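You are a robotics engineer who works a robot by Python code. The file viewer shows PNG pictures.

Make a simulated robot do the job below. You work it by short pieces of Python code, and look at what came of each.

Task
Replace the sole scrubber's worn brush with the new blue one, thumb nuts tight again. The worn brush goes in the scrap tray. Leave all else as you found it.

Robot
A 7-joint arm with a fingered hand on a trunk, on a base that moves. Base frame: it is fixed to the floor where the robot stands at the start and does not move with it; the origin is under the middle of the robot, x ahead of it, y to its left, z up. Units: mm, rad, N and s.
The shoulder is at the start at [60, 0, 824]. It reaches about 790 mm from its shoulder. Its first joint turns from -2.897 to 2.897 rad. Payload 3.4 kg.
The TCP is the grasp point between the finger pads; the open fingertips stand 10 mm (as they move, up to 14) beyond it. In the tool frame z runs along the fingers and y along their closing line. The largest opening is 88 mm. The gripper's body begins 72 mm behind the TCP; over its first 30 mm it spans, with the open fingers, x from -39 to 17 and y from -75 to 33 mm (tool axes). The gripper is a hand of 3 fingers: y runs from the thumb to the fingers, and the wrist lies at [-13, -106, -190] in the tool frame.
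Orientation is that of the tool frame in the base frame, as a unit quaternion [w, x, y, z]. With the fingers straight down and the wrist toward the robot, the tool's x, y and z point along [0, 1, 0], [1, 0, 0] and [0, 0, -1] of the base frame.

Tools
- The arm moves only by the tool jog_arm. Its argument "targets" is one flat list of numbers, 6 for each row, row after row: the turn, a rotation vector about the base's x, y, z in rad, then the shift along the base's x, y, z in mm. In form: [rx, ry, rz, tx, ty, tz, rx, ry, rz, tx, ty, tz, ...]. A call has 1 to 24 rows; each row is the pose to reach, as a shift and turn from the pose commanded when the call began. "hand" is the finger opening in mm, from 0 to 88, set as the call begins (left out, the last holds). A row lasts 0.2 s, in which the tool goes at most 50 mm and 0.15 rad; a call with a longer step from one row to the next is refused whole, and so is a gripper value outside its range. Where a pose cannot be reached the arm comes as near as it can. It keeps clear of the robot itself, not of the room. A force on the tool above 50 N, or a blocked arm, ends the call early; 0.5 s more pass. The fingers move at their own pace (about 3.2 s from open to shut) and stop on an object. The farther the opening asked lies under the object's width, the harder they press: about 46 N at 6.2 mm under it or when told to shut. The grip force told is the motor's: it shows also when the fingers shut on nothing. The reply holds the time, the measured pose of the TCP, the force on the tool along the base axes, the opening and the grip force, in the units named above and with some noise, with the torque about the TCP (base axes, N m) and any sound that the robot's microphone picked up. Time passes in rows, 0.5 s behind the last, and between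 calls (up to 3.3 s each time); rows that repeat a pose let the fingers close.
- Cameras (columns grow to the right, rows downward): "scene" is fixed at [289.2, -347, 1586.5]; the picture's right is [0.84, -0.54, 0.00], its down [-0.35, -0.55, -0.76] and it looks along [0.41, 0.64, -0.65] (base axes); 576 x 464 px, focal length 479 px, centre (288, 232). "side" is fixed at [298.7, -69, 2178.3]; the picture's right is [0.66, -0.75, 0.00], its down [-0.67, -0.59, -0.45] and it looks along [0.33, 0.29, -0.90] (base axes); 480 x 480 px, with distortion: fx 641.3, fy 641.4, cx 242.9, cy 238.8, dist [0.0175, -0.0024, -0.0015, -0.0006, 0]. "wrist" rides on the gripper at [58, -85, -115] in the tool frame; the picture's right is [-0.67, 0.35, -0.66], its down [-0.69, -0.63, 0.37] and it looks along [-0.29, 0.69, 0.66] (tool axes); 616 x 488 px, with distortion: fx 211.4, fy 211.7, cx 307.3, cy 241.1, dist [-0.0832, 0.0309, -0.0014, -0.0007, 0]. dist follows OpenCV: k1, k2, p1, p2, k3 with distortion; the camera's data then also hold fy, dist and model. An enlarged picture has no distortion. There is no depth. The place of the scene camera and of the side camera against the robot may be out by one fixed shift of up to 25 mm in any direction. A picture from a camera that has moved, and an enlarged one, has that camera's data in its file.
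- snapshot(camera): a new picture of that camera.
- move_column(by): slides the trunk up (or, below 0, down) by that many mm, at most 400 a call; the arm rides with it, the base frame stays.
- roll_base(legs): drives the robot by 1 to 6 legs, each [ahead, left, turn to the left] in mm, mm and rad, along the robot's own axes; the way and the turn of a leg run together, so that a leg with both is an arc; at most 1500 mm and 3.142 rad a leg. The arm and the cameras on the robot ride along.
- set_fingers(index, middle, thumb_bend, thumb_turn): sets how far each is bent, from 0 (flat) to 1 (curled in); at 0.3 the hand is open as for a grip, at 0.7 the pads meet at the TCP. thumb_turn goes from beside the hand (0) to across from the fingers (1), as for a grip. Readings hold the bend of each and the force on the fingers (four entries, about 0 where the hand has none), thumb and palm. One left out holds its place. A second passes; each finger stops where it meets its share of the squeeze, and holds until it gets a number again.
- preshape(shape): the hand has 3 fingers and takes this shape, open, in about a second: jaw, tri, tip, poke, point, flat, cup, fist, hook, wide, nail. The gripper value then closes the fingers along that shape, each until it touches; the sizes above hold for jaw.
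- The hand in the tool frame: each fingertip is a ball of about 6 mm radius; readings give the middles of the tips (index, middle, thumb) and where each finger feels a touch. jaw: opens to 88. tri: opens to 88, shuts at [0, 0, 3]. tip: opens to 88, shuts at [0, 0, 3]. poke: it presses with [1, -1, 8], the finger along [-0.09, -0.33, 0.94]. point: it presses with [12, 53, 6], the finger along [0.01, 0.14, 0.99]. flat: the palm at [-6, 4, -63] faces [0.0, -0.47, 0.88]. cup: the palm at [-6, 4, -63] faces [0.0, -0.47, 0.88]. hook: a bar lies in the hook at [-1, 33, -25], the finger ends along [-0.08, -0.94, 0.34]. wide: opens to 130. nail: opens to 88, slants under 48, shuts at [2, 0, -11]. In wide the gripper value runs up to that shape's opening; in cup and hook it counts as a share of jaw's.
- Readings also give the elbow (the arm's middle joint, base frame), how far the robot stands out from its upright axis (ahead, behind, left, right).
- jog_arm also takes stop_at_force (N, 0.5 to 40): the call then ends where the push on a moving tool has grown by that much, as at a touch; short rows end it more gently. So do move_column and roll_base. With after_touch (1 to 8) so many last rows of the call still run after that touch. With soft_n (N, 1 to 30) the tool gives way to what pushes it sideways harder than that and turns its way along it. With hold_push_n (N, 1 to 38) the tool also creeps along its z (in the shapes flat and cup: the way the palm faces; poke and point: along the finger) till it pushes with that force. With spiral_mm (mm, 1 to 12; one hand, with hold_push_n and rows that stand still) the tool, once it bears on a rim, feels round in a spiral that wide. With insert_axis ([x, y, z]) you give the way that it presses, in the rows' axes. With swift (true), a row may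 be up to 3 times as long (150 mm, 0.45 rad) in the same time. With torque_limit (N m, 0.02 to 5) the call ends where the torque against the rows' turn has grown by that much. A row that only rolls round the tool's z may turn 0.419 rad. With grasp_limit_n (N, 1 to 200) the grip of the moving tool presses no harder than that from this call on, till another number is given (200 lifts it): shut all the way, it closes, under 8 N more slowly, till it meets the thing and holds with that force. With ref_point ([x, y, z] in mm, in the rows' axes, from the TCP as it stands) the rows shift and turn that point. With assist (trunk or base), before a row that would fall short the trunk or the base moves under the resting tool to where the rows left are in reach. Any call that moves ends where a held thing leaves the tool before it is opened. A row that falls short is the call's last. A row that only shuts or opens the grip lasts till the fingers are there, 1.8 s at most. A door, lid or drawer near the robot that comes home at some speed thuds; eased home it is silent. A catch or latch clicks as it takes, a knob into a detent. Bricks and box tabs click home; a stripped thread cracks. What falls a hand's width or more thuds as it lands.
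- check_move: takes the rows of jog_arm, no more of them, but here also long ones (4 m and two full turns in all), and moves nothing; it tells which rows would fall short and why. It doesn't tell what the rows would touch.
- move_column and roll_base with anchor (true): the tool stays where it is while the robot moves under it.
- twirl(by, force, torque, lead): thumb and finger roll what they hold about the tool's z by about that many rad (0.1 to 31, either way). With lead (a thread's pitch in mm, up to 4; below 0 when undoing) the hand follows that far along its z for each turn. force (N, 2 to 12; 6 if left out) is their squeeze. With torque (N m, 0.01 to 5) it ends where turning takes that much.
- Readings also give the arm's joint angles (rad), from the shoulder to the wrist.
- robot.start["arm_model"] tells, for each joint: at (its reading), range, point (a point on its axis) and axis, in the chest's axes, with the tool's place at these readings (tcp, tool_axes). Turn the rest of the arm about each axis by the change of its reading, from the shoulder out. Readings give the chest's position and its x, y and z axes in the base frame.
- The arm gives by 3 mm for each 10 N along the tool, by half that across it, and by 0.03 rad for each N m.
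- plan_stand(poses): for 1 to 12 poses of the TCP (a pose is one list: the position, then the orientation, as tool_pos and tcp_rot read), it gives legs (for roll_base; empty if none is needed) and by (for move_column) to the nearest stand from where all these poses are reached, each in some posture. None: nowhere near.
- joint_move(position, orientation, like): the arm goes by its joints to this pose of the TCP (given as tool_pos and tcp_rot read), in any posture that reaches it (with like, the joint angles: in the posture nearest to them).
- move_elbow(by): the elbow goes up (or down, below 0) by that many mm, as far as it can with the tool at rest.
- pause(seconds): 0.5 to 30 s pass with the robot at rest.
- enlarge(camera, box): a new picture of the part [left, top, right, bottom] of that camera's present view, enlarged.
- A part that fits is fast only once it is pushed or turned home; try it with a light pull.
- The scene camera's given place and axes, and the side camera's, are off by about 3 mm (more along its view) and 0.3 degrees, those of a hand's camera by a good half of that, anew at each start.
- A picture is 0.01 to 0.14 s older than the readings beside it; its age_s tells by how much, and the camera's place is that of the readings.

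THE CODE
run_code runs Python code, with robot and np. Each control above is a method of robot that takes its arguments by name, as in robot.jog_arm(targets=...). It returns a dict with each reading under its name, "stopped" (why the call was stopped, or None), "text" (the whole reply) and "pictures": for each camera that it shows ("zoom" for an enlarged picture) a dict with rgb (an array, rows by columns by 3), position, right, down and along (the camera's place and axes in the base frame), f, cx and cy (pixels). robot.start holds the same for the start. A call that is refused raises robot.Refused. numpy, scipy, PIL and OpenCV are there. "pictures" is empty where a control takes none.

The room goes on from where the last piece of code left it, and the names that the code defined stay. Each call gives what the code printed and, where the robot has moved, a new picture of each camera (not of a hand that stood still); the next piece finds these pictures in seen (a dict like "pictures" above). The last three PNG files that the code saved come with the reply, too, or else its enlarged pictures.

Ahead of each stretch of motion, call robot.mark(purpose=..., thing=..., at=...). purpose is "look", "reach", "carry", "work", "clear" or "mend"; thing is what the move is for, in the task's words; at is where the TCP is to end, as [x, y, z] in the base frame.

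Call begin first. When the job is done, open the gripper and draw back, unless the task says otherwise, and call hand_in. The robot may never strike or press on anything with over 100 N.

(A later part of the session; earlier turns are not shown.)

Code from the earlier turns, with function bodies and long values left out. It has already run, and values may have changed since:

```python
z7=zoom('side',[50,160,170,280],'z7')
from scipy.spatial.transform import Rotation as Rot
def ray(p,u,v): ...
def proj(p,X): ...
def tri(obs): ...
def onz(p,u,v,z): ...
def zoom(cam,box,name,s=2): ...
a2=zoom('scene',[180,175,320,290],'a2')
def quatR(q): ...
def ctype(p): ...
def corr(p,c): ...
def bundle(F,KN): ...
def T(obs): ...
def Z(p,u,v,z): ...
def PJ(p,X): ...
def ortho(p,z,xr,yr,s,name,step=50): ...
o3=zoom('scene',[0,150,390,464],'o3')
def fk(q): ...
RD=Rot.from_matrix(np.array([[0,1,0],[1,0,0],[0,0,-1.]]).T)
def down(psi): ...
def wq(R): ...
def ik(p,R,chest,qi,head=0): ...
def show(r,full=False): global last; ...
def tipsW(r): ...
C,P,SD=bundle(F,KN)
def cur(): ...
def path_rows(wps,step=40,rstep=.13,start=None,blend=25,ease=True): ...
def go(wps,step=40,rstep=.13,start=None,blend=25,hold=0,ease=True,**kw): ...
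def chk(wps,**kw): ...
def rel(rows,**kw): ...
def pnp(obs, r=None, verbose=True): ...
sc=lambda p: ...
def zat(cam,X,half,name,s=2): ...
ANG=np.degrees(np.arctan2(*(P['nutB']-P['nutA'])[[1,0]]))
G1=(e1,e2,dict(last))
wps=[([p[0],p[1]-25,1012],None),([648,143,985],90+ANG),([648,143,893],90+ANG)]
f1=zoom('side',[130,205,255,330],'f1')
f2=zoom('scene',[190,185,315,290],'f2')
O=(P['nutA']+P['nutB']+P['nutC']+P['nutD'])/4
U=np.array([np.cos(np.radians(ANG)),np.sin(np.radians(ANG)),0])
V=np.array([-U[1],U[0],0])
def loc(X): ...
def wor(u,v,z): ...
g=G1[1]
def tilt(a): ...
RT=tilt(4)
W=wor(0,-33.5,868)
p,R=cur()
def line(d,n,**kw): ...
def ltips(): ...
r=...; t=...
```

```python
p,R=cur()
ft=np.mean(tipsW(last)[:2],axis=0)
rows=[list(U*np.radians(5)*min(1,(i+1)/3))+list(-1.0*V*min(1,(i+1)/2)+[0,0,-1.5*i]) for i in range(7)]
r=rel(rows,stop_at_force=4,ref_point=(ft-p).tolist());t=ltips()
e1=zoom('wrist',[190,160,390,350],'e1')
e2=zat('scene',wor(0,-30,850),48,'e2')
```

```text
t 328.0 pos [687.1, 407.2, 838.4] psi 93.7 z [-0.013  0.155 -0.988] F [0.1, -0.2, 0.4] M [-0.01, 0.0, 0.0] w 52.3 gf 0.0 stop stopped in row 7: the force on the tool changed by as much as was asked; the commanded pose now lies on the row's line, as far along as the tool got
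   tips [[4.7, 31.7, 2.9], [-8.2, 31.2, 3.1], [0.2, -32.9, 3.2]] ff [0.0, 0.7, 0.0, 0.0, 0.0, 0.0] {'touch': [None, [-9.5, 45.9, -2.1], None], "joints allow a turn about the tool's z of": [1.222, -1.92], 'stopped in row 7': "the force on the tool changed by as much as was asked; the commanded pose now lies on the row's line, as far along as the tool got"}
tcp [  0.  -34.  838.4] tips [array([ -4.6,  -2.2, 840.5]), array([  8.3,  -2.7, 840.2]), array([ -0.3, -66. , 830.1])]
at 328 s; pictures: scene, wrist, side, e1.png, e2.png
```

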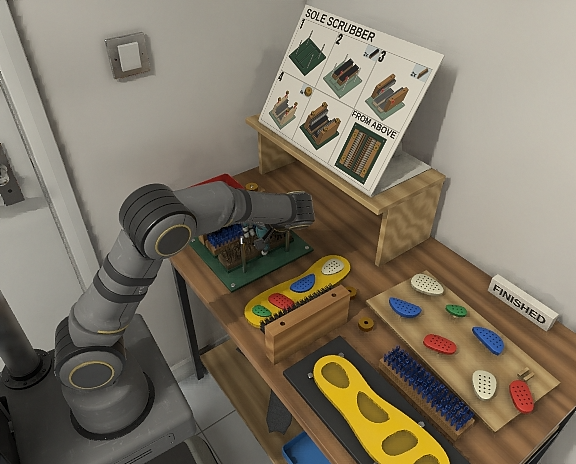

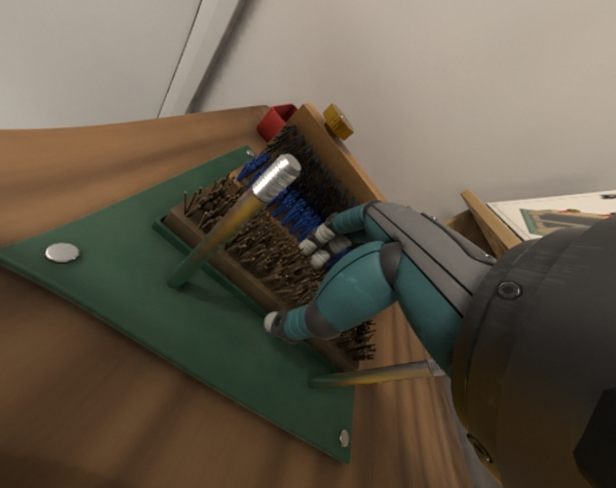

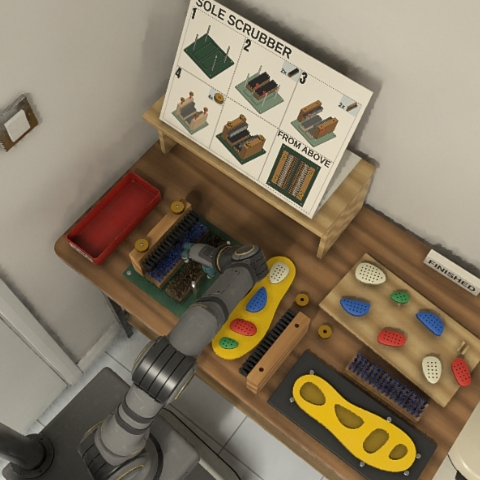

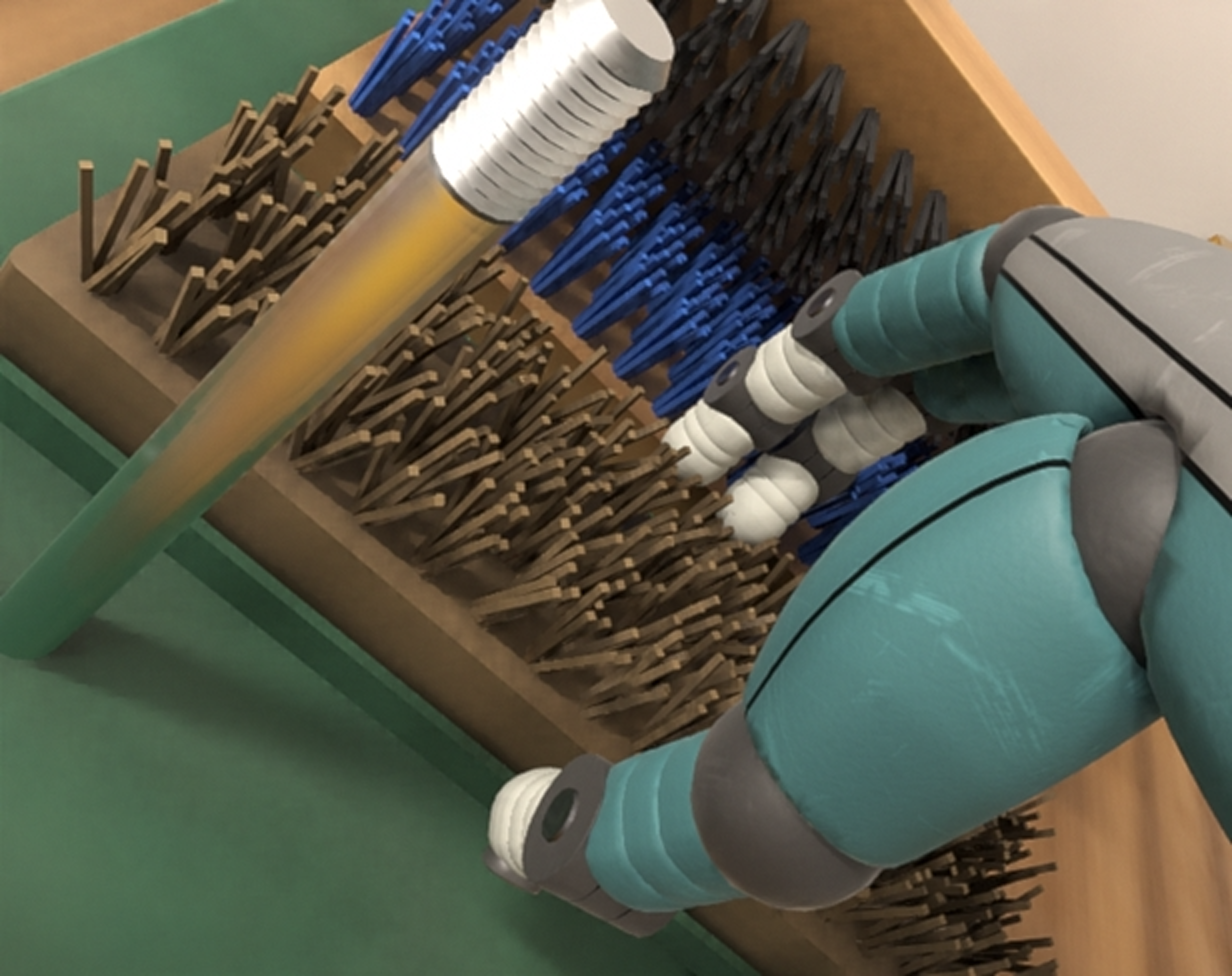

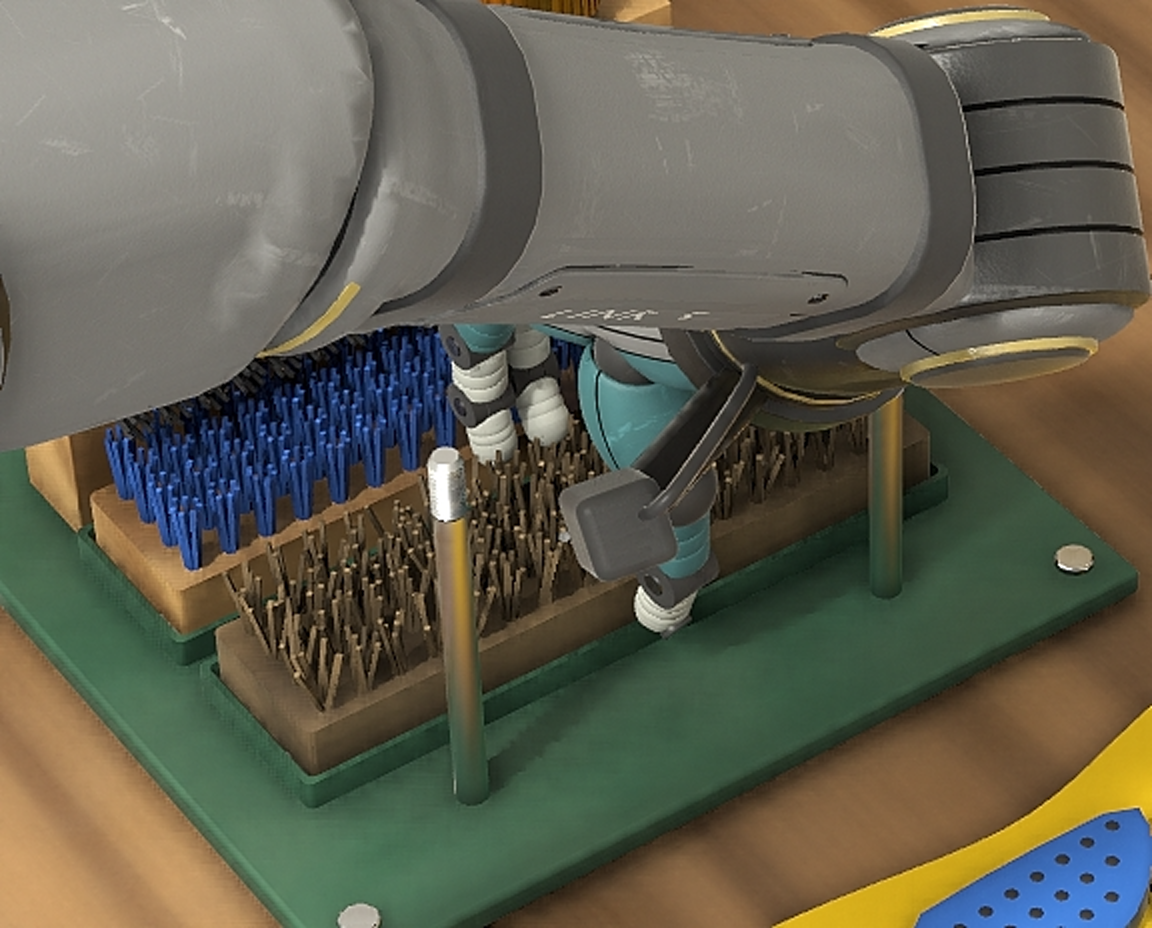

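```python
r=rel([list(2*V),list(4*V)],hand=24,grasp_limit_n=12);t=ltips()
e1=zoom('wrist',[190,160,390,350],'e1')
e2=zat('scene',wor(0,-30,850),48,'e2')
```

```text
t 329.1 pos [687.5, 410.5, 838.7] psi 93.7 z [-0.013  0.153 -0.988] F [-0.9, -1.3, 0.7] M [0.04, -0.04, 0.04] w 36.5 gf 11.7 stop None
   tips [[5.2, 23.3, 2.6], [-8.6, 23.8, 2.6], [0.1, -25.5, 1.5]] ff [5.8, 3.9, 0.0, 0.1, 9.6, 0.1] {'touch': [[4.5, 19.1, 1.9], [-9.4, 20.2, 1.9], [0.0, -21.2, 3.2]], "joints allow a turn about the tool's z of": [1.047, -1.92]}
tcp [  0.6 -30.7 838.7] tips [array([ -4.5,  -7.3, 839.7]), array([  9.3,  -6.8, 839.8]), array([  0.4, -55.7, 833.3])]
at 329 s; pictures: scene, wrist, side, e1.png, e2.png
```

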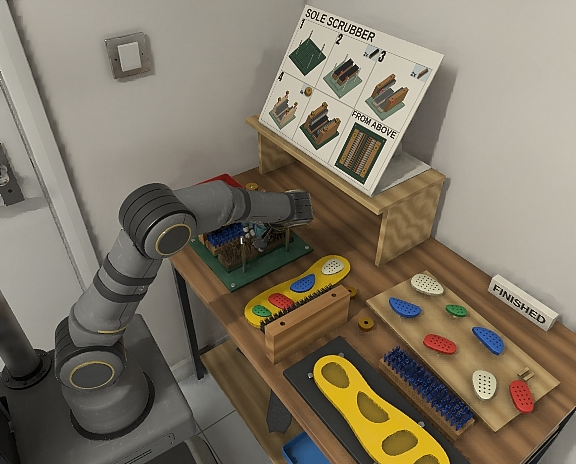

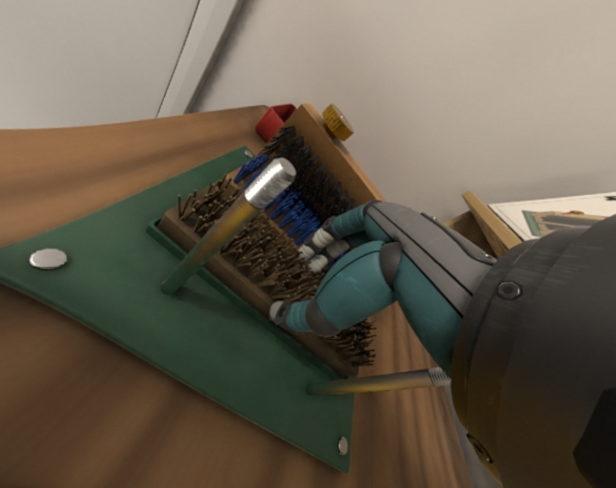

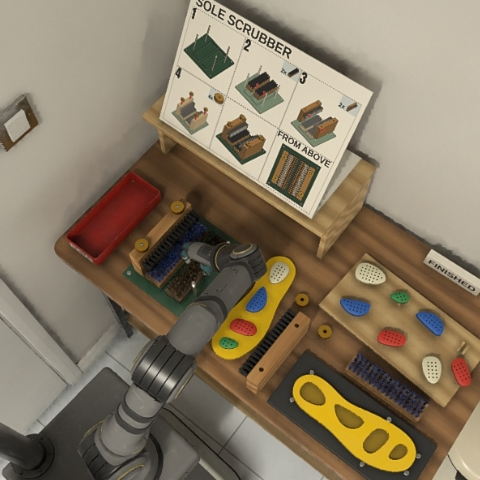

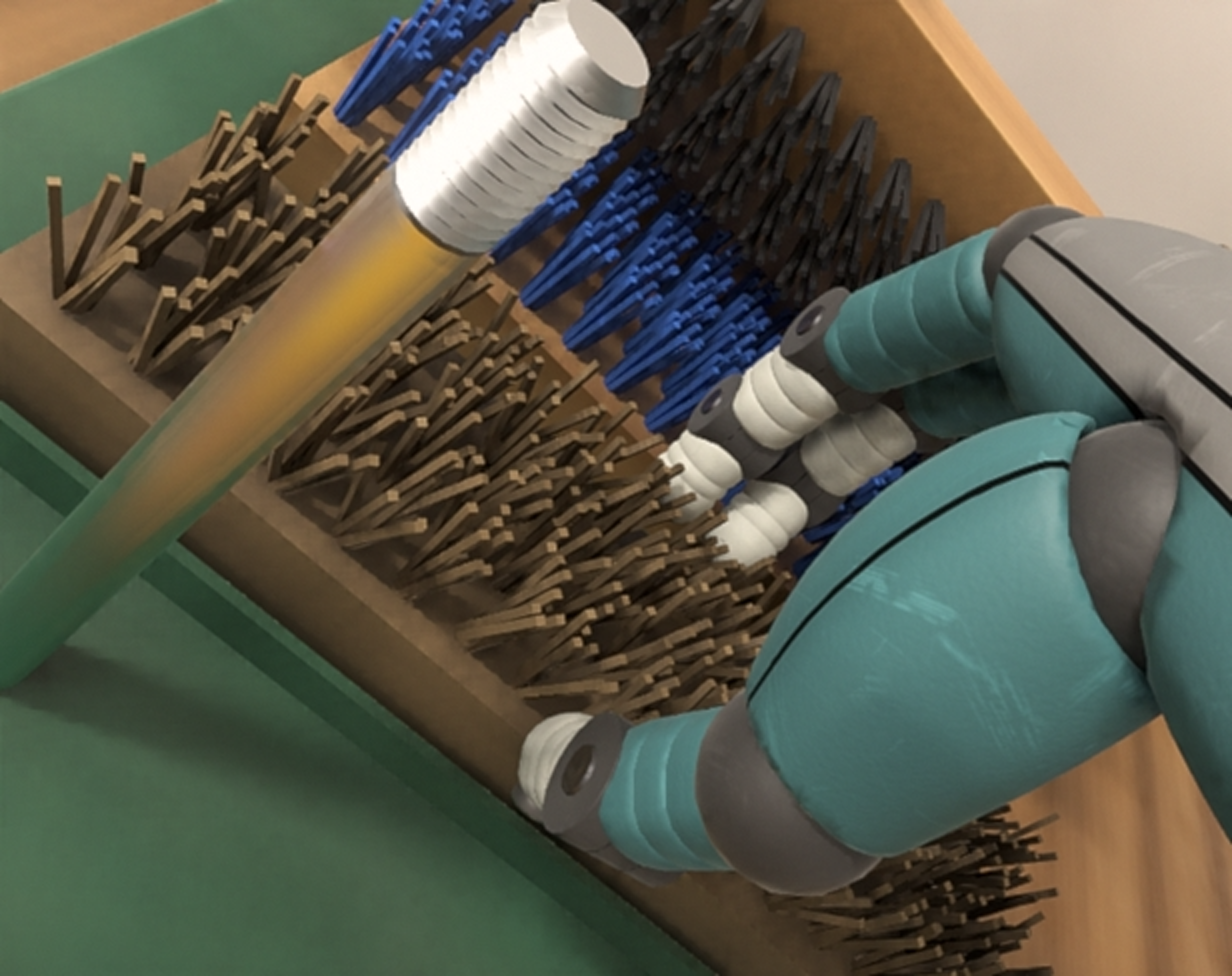

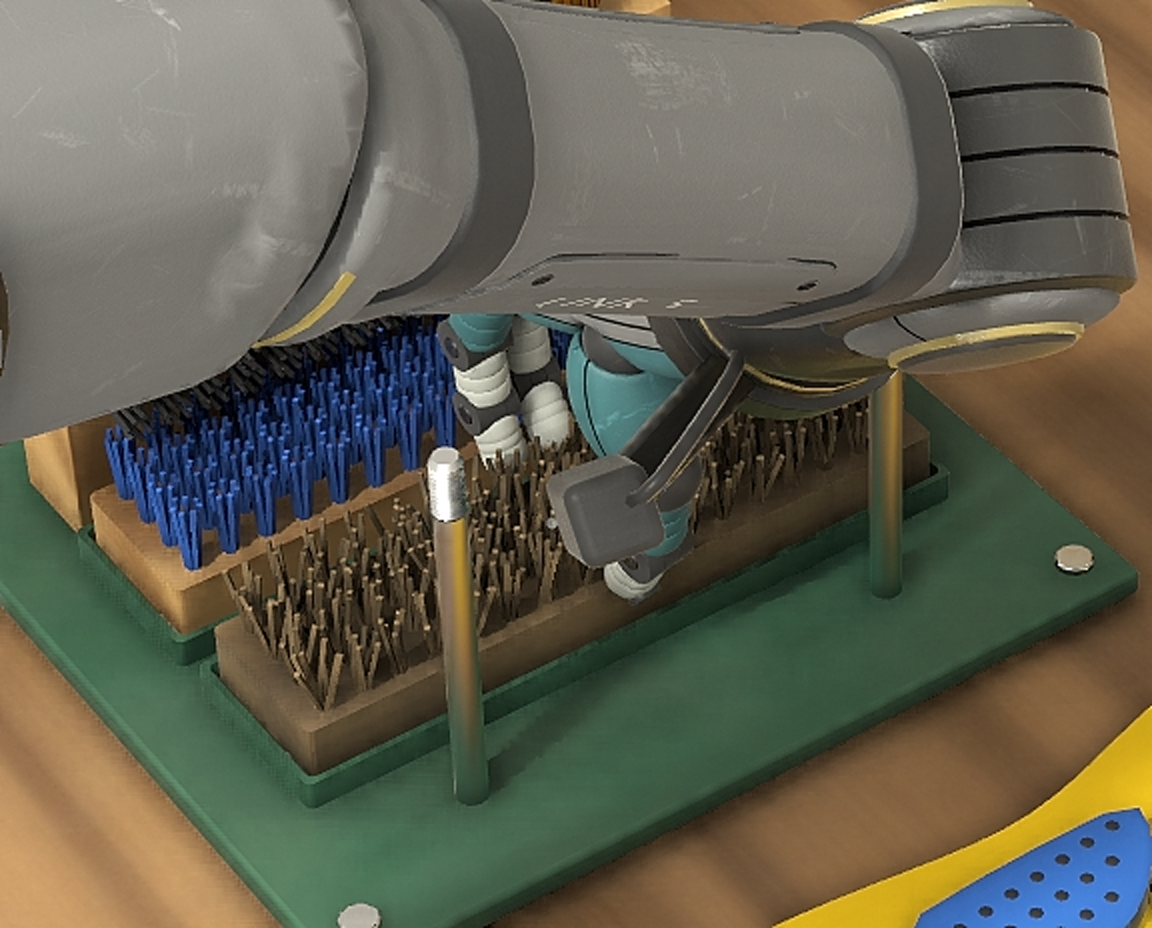

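```python
WG=dict(last)
g=G1[1]
print('tray far-left rim',T([(z7,325,47),(o3,672,70)]),'far-right',T([(z7,441,127),(a2,533,112)]),'near-left',T([(z7,63,305),(o3,446,155)]))
cs=np.array([Z(z7,u,v,838) for u,v in [(323,43),(445,127),(185,399),(60,305)]]);print(cs,cs.mean(0),[loc(c) for c in cs])
TR=cs.mean(0)
robot.mark(purpose='carry',thing='worn brush',at=[float(TR[0]),float(TR[1]),835])
r=rel([[0,0,z] for z in (2,5,9,14,19)],stop_at_force=8,hand=0,grasp_limit_n=14);t=ltips()
e1=zoom('wrist',[110,130,430,420],'e1')
e2=zat('scene',wor(0,-30,850),48,'e2',1)
```

```text
tray far-left rim (array([761.5, 702.7, 840.9]), [0.6, 0.6]) far-right (array([766.8, 609.7, 841.6]), [0.5, 0.5]) near-left (array([536.4, 690.5, 839. ]), [0.9, 0.9])
[[763.1 707.5 838. ]
 [770.1 609.5 838. ]
 [543.5 593.5 838. ]
 [536.4 692.3 838. ]] [653.275 650.7   838.   ] [array([ 96.1, 260.5, 838. ]), array([ 96.5, 162.3, 838. ]), array([-130.7,  161.6,  838. ]), array([-131.1,  260.7,  838. ])]
t 330.6 pos [687.5, 410.5, 858.1] psi 93.7 z [-0.013  0.153 -0.988] F [-0.3, -0.1, -1.8] M [-0.01, 0.01, 0.0] w 34.1 gf 13.8 stop None
   tips [[5.0, 21.7, 3.0], [-9.7, 23.8, 2.9], [0.1, -25.5, 1.5]] ff [7.7, 4.7, 0.0, 0.1, 12.6, 0.0] {'touch': [[4.6, 18.7, 3.2], [-9.7, 19.2, 3.8], [0.4, -21.1, 2.8]], "joints allow a turn about the tool's z of": [1.222, -1.571]}
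tcp [  0.6 -30.7 858.1] tips [array([ -4.3,  -8.8, 858.5]), array([ 10.4,  -6.8, 858.9]), array([  0.4, -55.7, 852.7])]
at 331 s; pictures: scene, wrist, side, e1.png, e2.png
```

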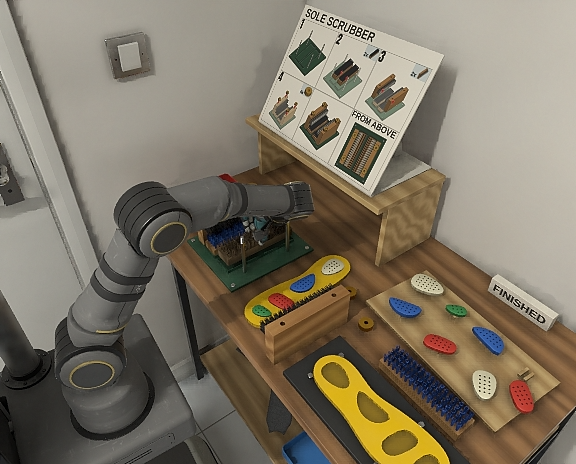

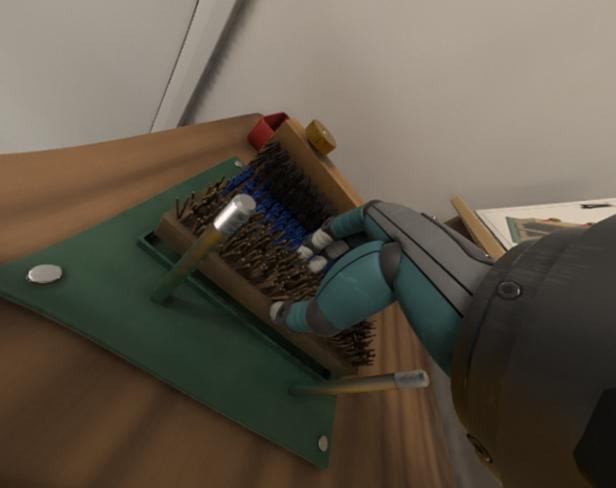

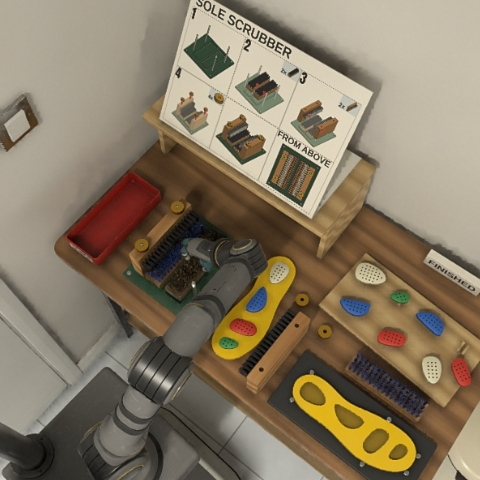

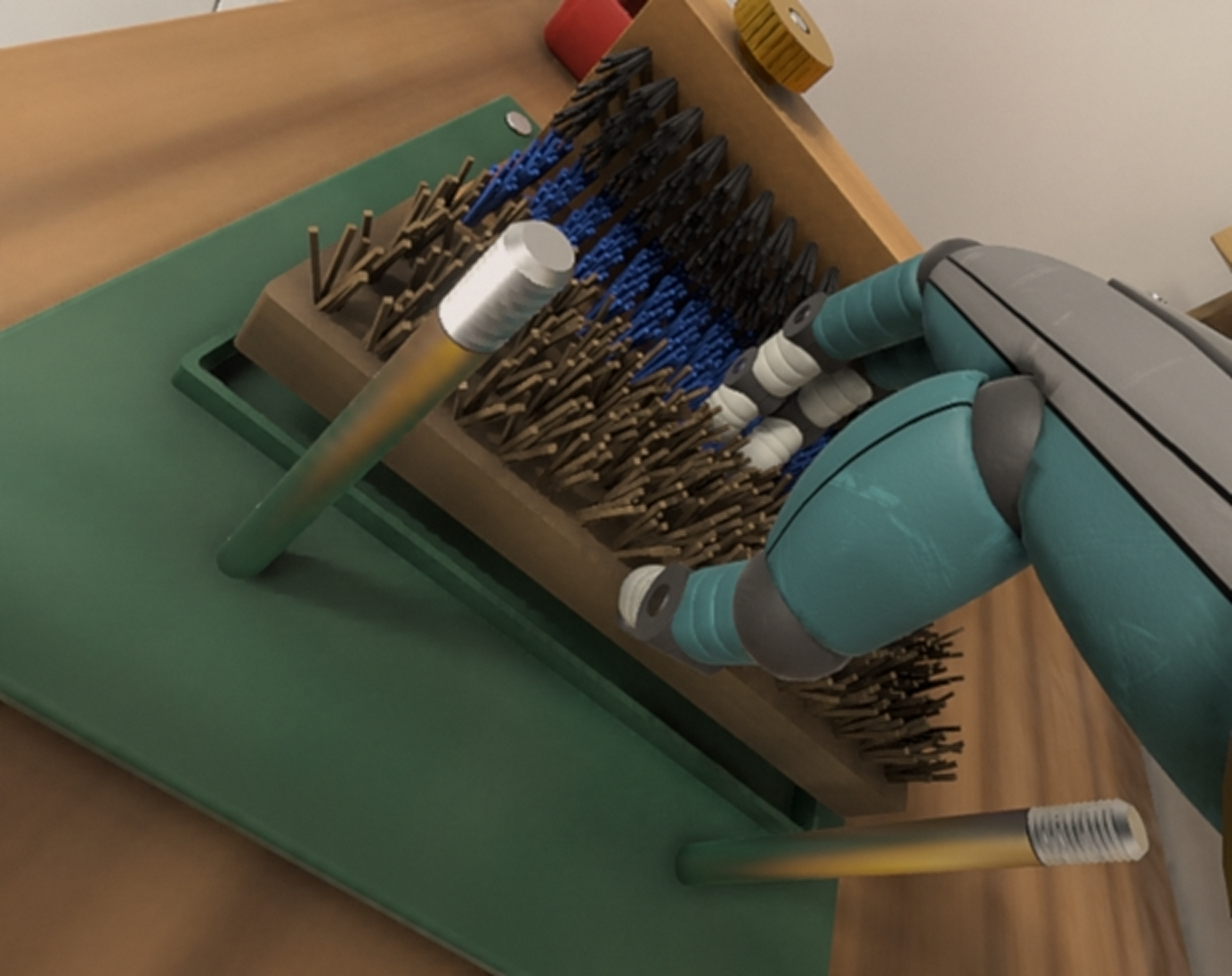

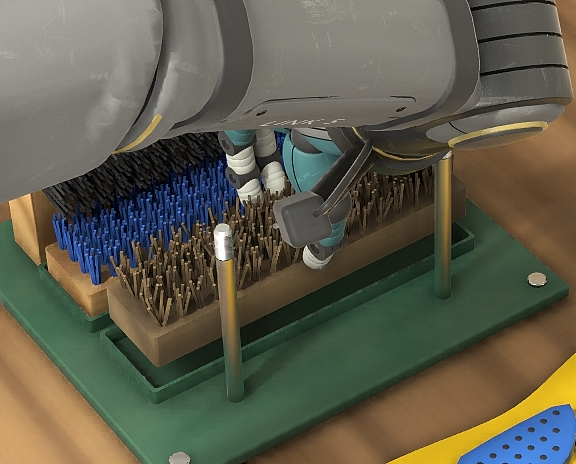

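```python
p,R=cur()
RT=tilt(7.5)
wps=[([p[0],p[1]+3,975],None),([653,646,975],RT),([653,646,885],RT)]
chk(wps,step=28,blend=35)
r=go(wps,step=28,blend=35)
e1=zoom('wrist',[60,90,460,460],'e1')
e2=zat('scene',[653,647,860],55,'e2',1)
e3=zat('side',[653,647,860],65,'e3')
```

```text
17 every row is in reach
fingertips at the last pose, as now bent (base frame): [[646.0, 668.0, 884.0], [660.0, 670.0, 885.0], [654.0, 622.0, 879.0]]
t 334.6 pos [652.5, 647.0, 885.0] psi 94.3 z [-0.003  0.132 -0.991] F [-0.2, 0.1, -1.1] M [0.02, 0.0, -0.03] w 34.1 gf 14.1 stop None
   tips [[5.0, 21.7, 3.0], [-9.7, 23.8, 2.9], [0.1, -25.5, 1.5]] ff [7.7, 4.8, 0.1, 0.0, 12.6, 0.1] {'touch': [[4.7, 18.6, 2.5], [-8.2, 19.8, 2.7], [0.6, -21.1, 2.3]], "joints allow a turn about the tool's z of": [2.443, -0.698]}
at 335 s; pictures: scene, wrist, side, e1.png, e2.png, e3.png
```

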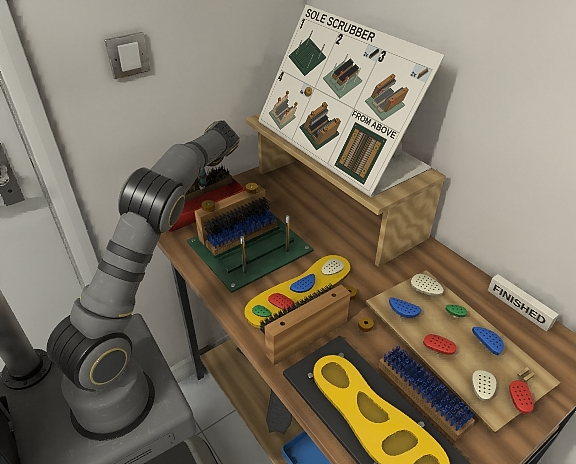

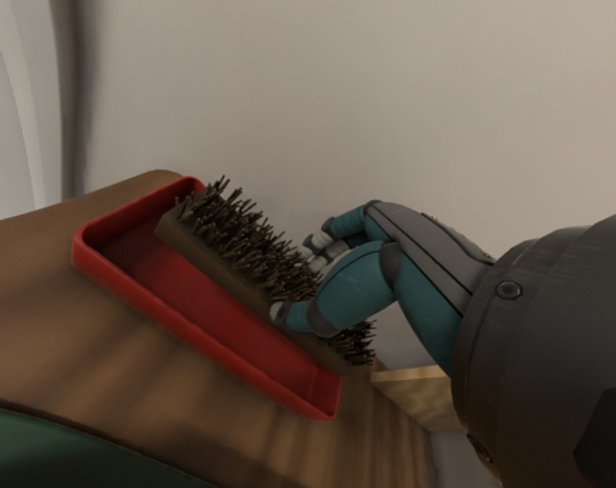

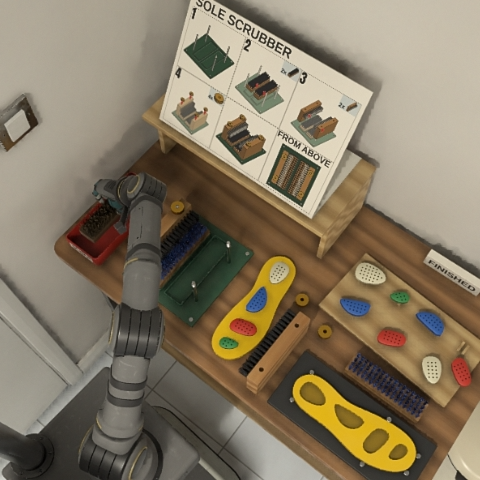

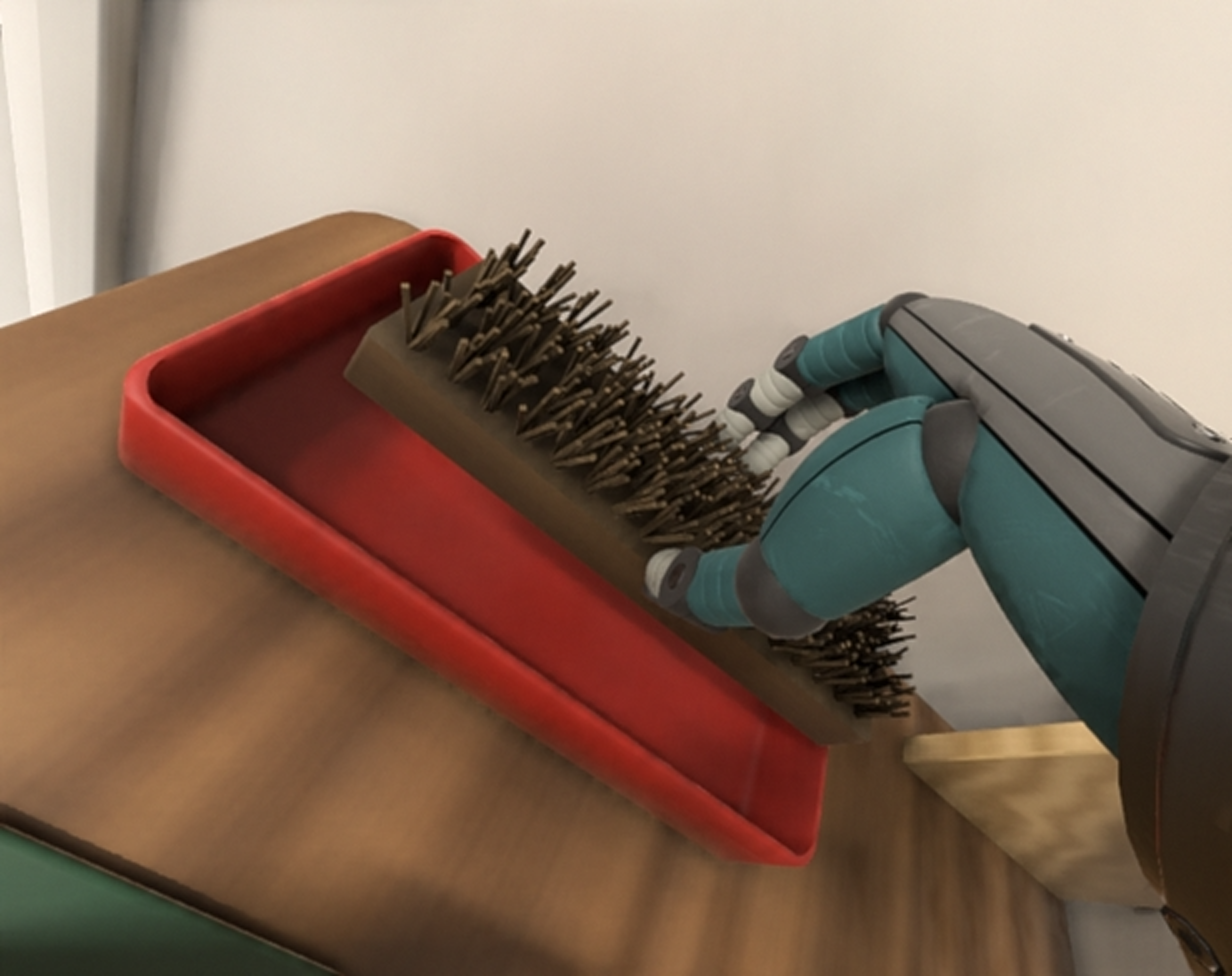

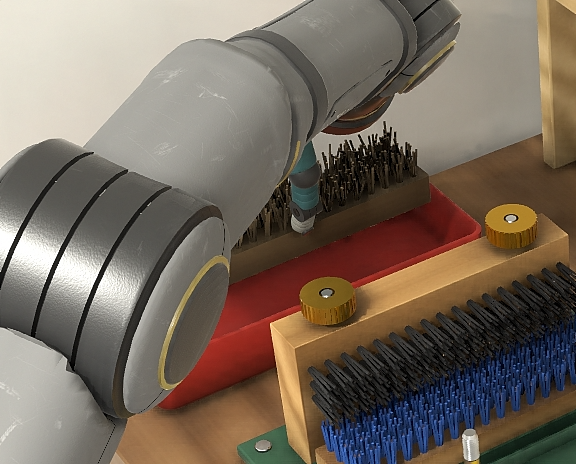

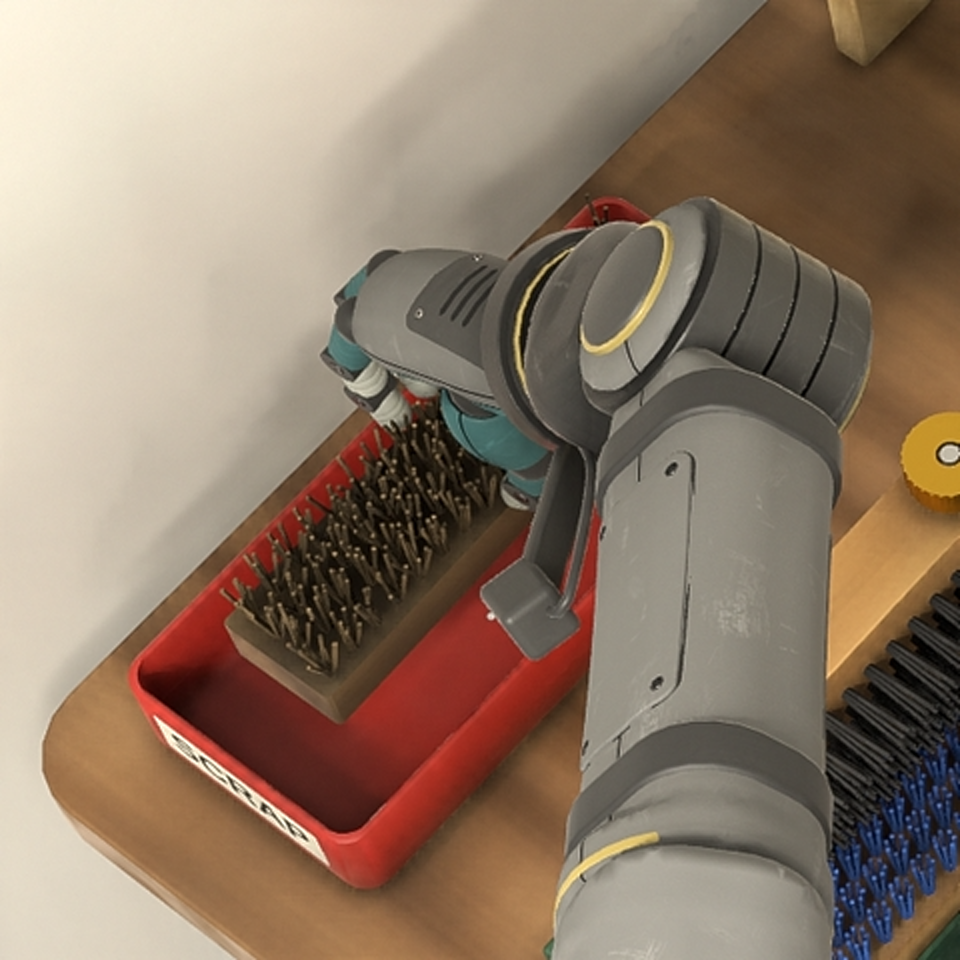

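```python
r=rel([[0,0,-5*i] for i in range(1,10)]+[[0,0,-45-2*i] for i in range(1,7)],stop_at_force=3)
if r['tool_pos'][2]<839:
    robot.mark(purpose='clear',thing='worn brush',at=[653,646,950])
    rel([[0,0,0]],hand=47)
e1=zoom('wrist',[60,90,460,460],'e1',1)
h1=zat('side',[750,-73,820],48,'h1')
h2=zat('scene',[750,-73,820],56,'h2')
```

```text
t 337.9 pos [652.3, 645.2, 834.4] psi 94.3 z [-0.003  0.13  -0.992] F [0.1, 0.6, 0.2] M [0.02, -0.03, -0.01] w 34.1 gf 13.8 stop stopped in row 14: the force on the tool changed by as much as was asked; the commanded pose now lies on the row's line, as far along as the tool got
   tips [[5.0, 21.7, 3.0], [-9.7, 23.8, 2.9], [-1.5, -24.6, 2.1]] ff [8.6, 5.2, 0.0, 0.0, 13.6, 0.0] {'touch': [[4.9, 19.0, 2.8], [-8.4, 18.3, 2.6], [-2.2, -20.8, 3.5]], "joints allow a turn about the tool's z of": [2.618, -0.698], 'stopped in row 14': "the force on the tool changed by as much as was asked; the commanded pose now lies on the row's line, as far along as the tool got"}
t 339.2 pos [651.6, 644.0, 834.1] psi 94.3 z [-0.003  0.132 -0.991] F [0.1, -0.1, -0.1] M [0.01, 0.01, 0.03] w 46.6 gf 0.1 stop None
   tips [[4.8, 28.6, 2.5], [-8.5, 28.9, 3.4], [-0.5, -30.9, 2.7]] ff [0.1, 0.0, 0.0, 0.0, 0.1, 0.0] {'mean force': [-0.04, -0.01, 0.09], "joints allow a turn about the tool's z of": [2.618, -0.698]}
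at 339 s; pictures: scene, wrist, side, e1.png, h1.png, h2.png
```

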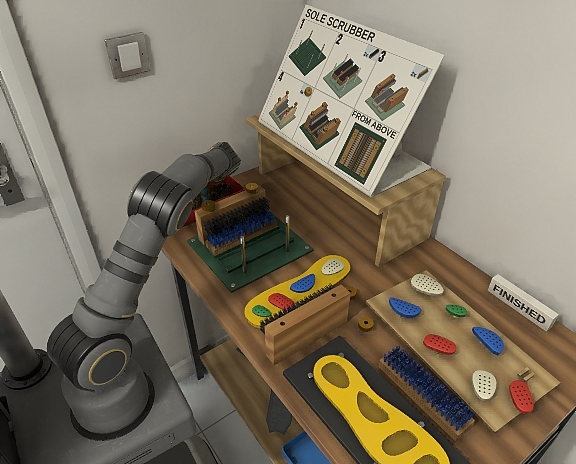

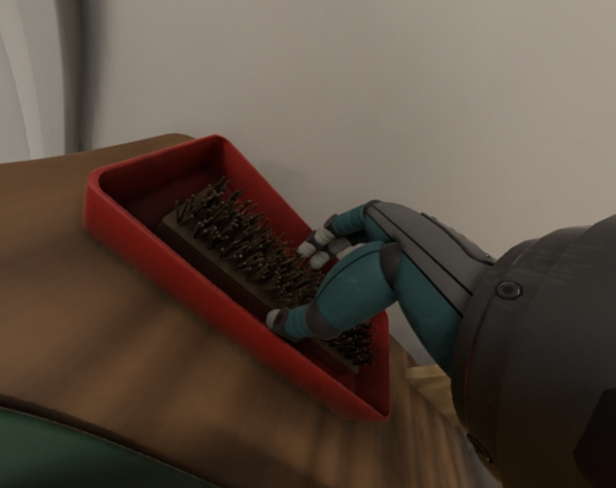

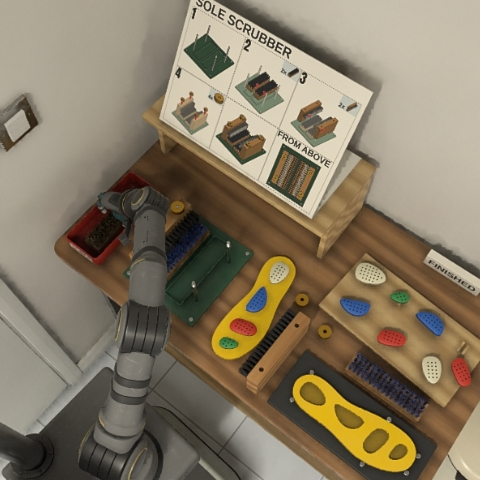

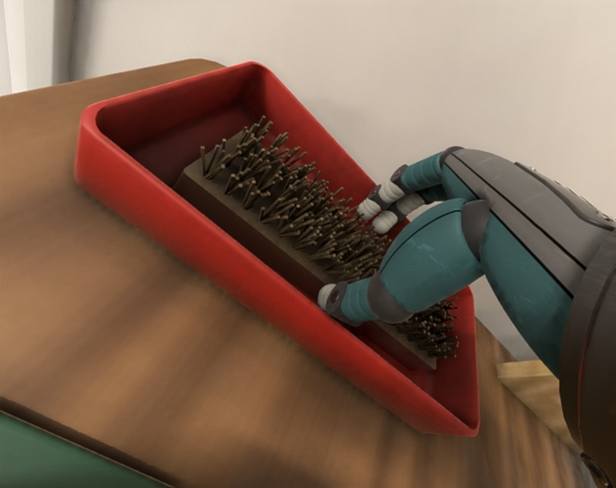

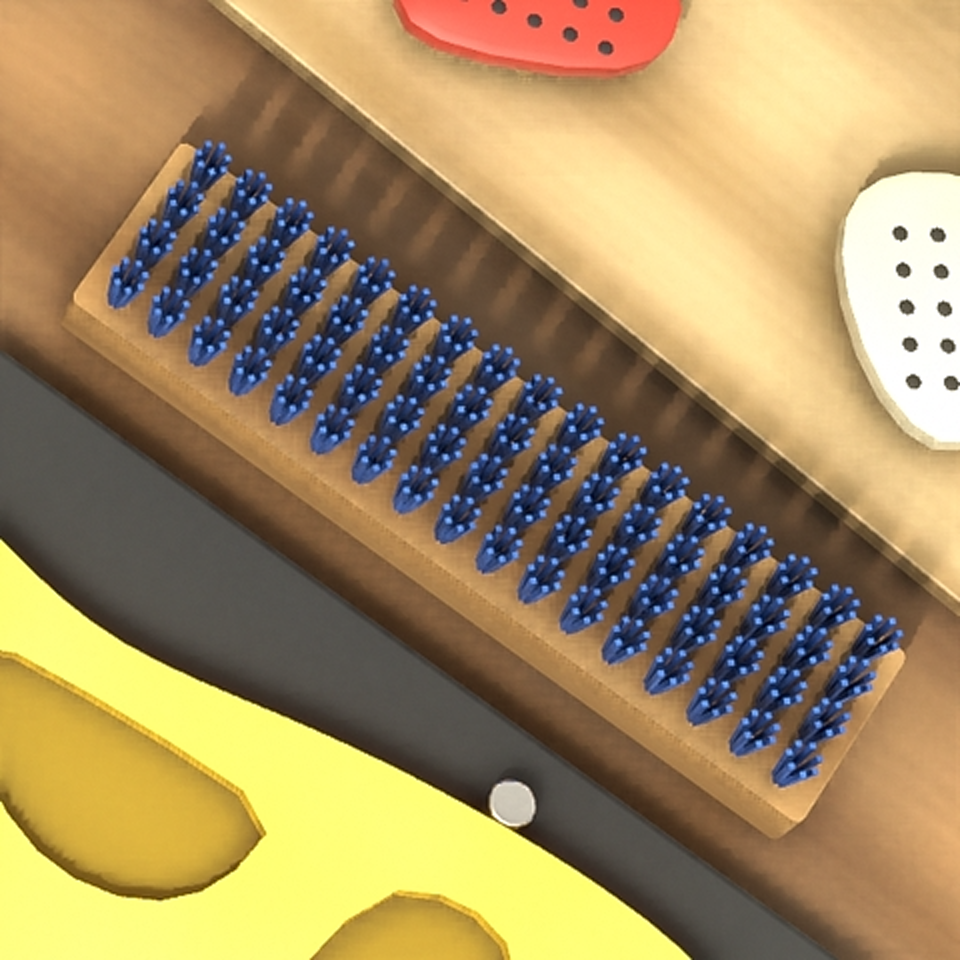

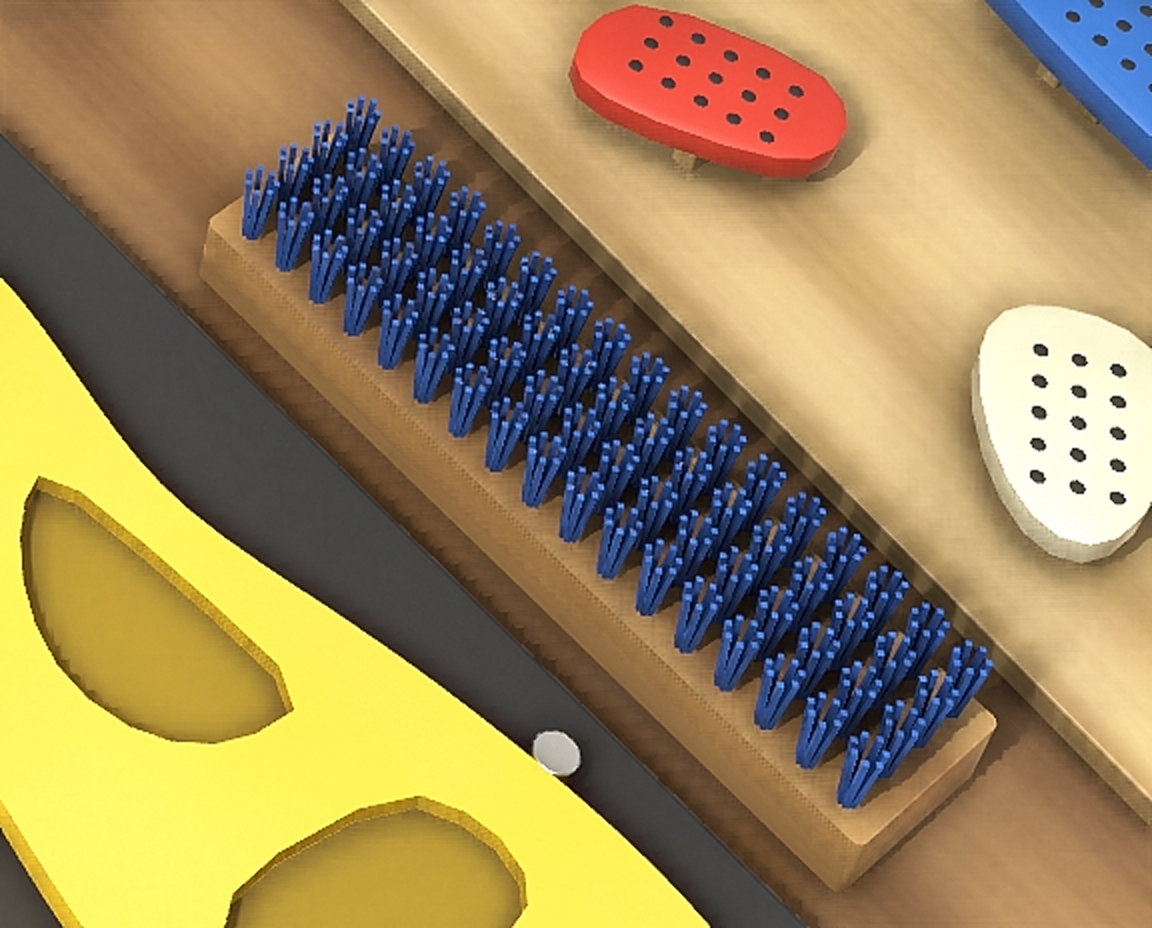

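```python
cs=np.array([Z(h1,u,v,821.5) for u,v in [(71,298),(183,140),(908,655),(797,825)]])
print(cs,cs.mean(0),T([(h1,71,298),(h2,208,220)]),T([(h1,908,655),(h2,1000,720)]),T([(h1,797,825),(h2,858,850)]))
tf=[T([(h1,*a),(h2,*b)]) for a,b in [((213,156),(362,108)),((131,274),(260,178)),((886,633),(973,656)),((802,764),(870,759))]]
print(tf,np.mean([t[0] for t in tf],0))
NB=cs.mean(0)
d=(cs[0]+cs[1]-cs[2]-cs[3]);NA=np.degrees(np.arctan2(d[1],d[0]))-90;print(NA)
def tilted(psi,a): return Rot.from_rotvec([0,0,np.radians(psi)])*Rot.from_rotvec([0,-np.radians(a),0])*RD
RN=tilted(NA,5);print(RN.apply([0,1,0]))
p,R=cur()
robot.mark(purpose='reach',thing='new blue brush',at=[float(NB[0]),float(NB[1]),834])
wps=[([p[0],p[1]+1,975],None),([NB[0],NB[1],950],RN),([NB[0],NB[1],858],RN)]
chk(wps,step=47,blend=60)
r=go(wps,step=47,blend=60,hand=56)
e1=zoom('wrist',[110,130,430,420],'e1')
e2=zat('scene',[750,-73,830],56,'e2',1)
for c in cs: print(PJ(e1,c),PJ(e1,c-[0,0,19]))
for t in tipsW(last): print(t,PJ(e2,t))
```

```text
[[ 723.5   15.5  821.5]
 [ 767.1   18.5  821.5]
 [ 778.9 -161.   821.5]
 [ 734.8 -163.5  821.5]] [751.075 -72.625 821.5  ] (array([723.6,  15.4, 821.7]), [0.2, 0.2]) (array([ 778.6, -161.1,  822.6]), [0.2, 0.2]) (array([ 735.5, -163.8,  819.8]), [0.2, 0.2])
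[(array([762. ,  10.5, 840.3]), [0.1, 0.1]), (array([729.6,   8.1, 841.5]), [0.2, 0.2]), (array([ 772.4, -153.6,  841.9]), [0.0, 0.0]), (array([ 740.6, -156.4,  838.1]), [0.5, 0.5])] [751.15 -72.85 840.45]
3.686765234867451
[0.994 0.064 0.087]
21 every row is in reach
fingertips at the last pose, as now bent (base frame): [[781.0, -64.0, 858.0], [781.0, -78.0, 858.0], [721.0, -73.0, 853.0]]
t 344.0 pos [750.9, -70.6, 858.4] psi 3.6 z [ 0.089  0.013 -0.996] F [-0.5, -0.7, 0.1] M [0.02, 0.02, -0.02] w 55.7 gf 0.1 stop None
   tips [[5.1, 34.2, 2.7], [-8.6, 34.2, 3.1], [-0.1, -34.4, 2.8]] ff [0.1, 0.0, 0.0, 0.0, 0.0, 0.0] {"joints allow a turn about the tool's z of": [2.269, -0.698]}
[243.977 347.221] [222.698 386.669]
[394.18  245.076] [367.113 283.816]
[853.336 659.026] [809.271 668.237]
[825.631 807.574] [775.645 809.614]
[784.818 -63.366 858.8  ] [343.639 137.165]
[785.711 -77.034 858.305] [369.155 160.357]
[716.958 -72.787 852.539] [239.053 239.442]
at 344 s; pictures: scene, wrist, side, e1.png, e2.png
```

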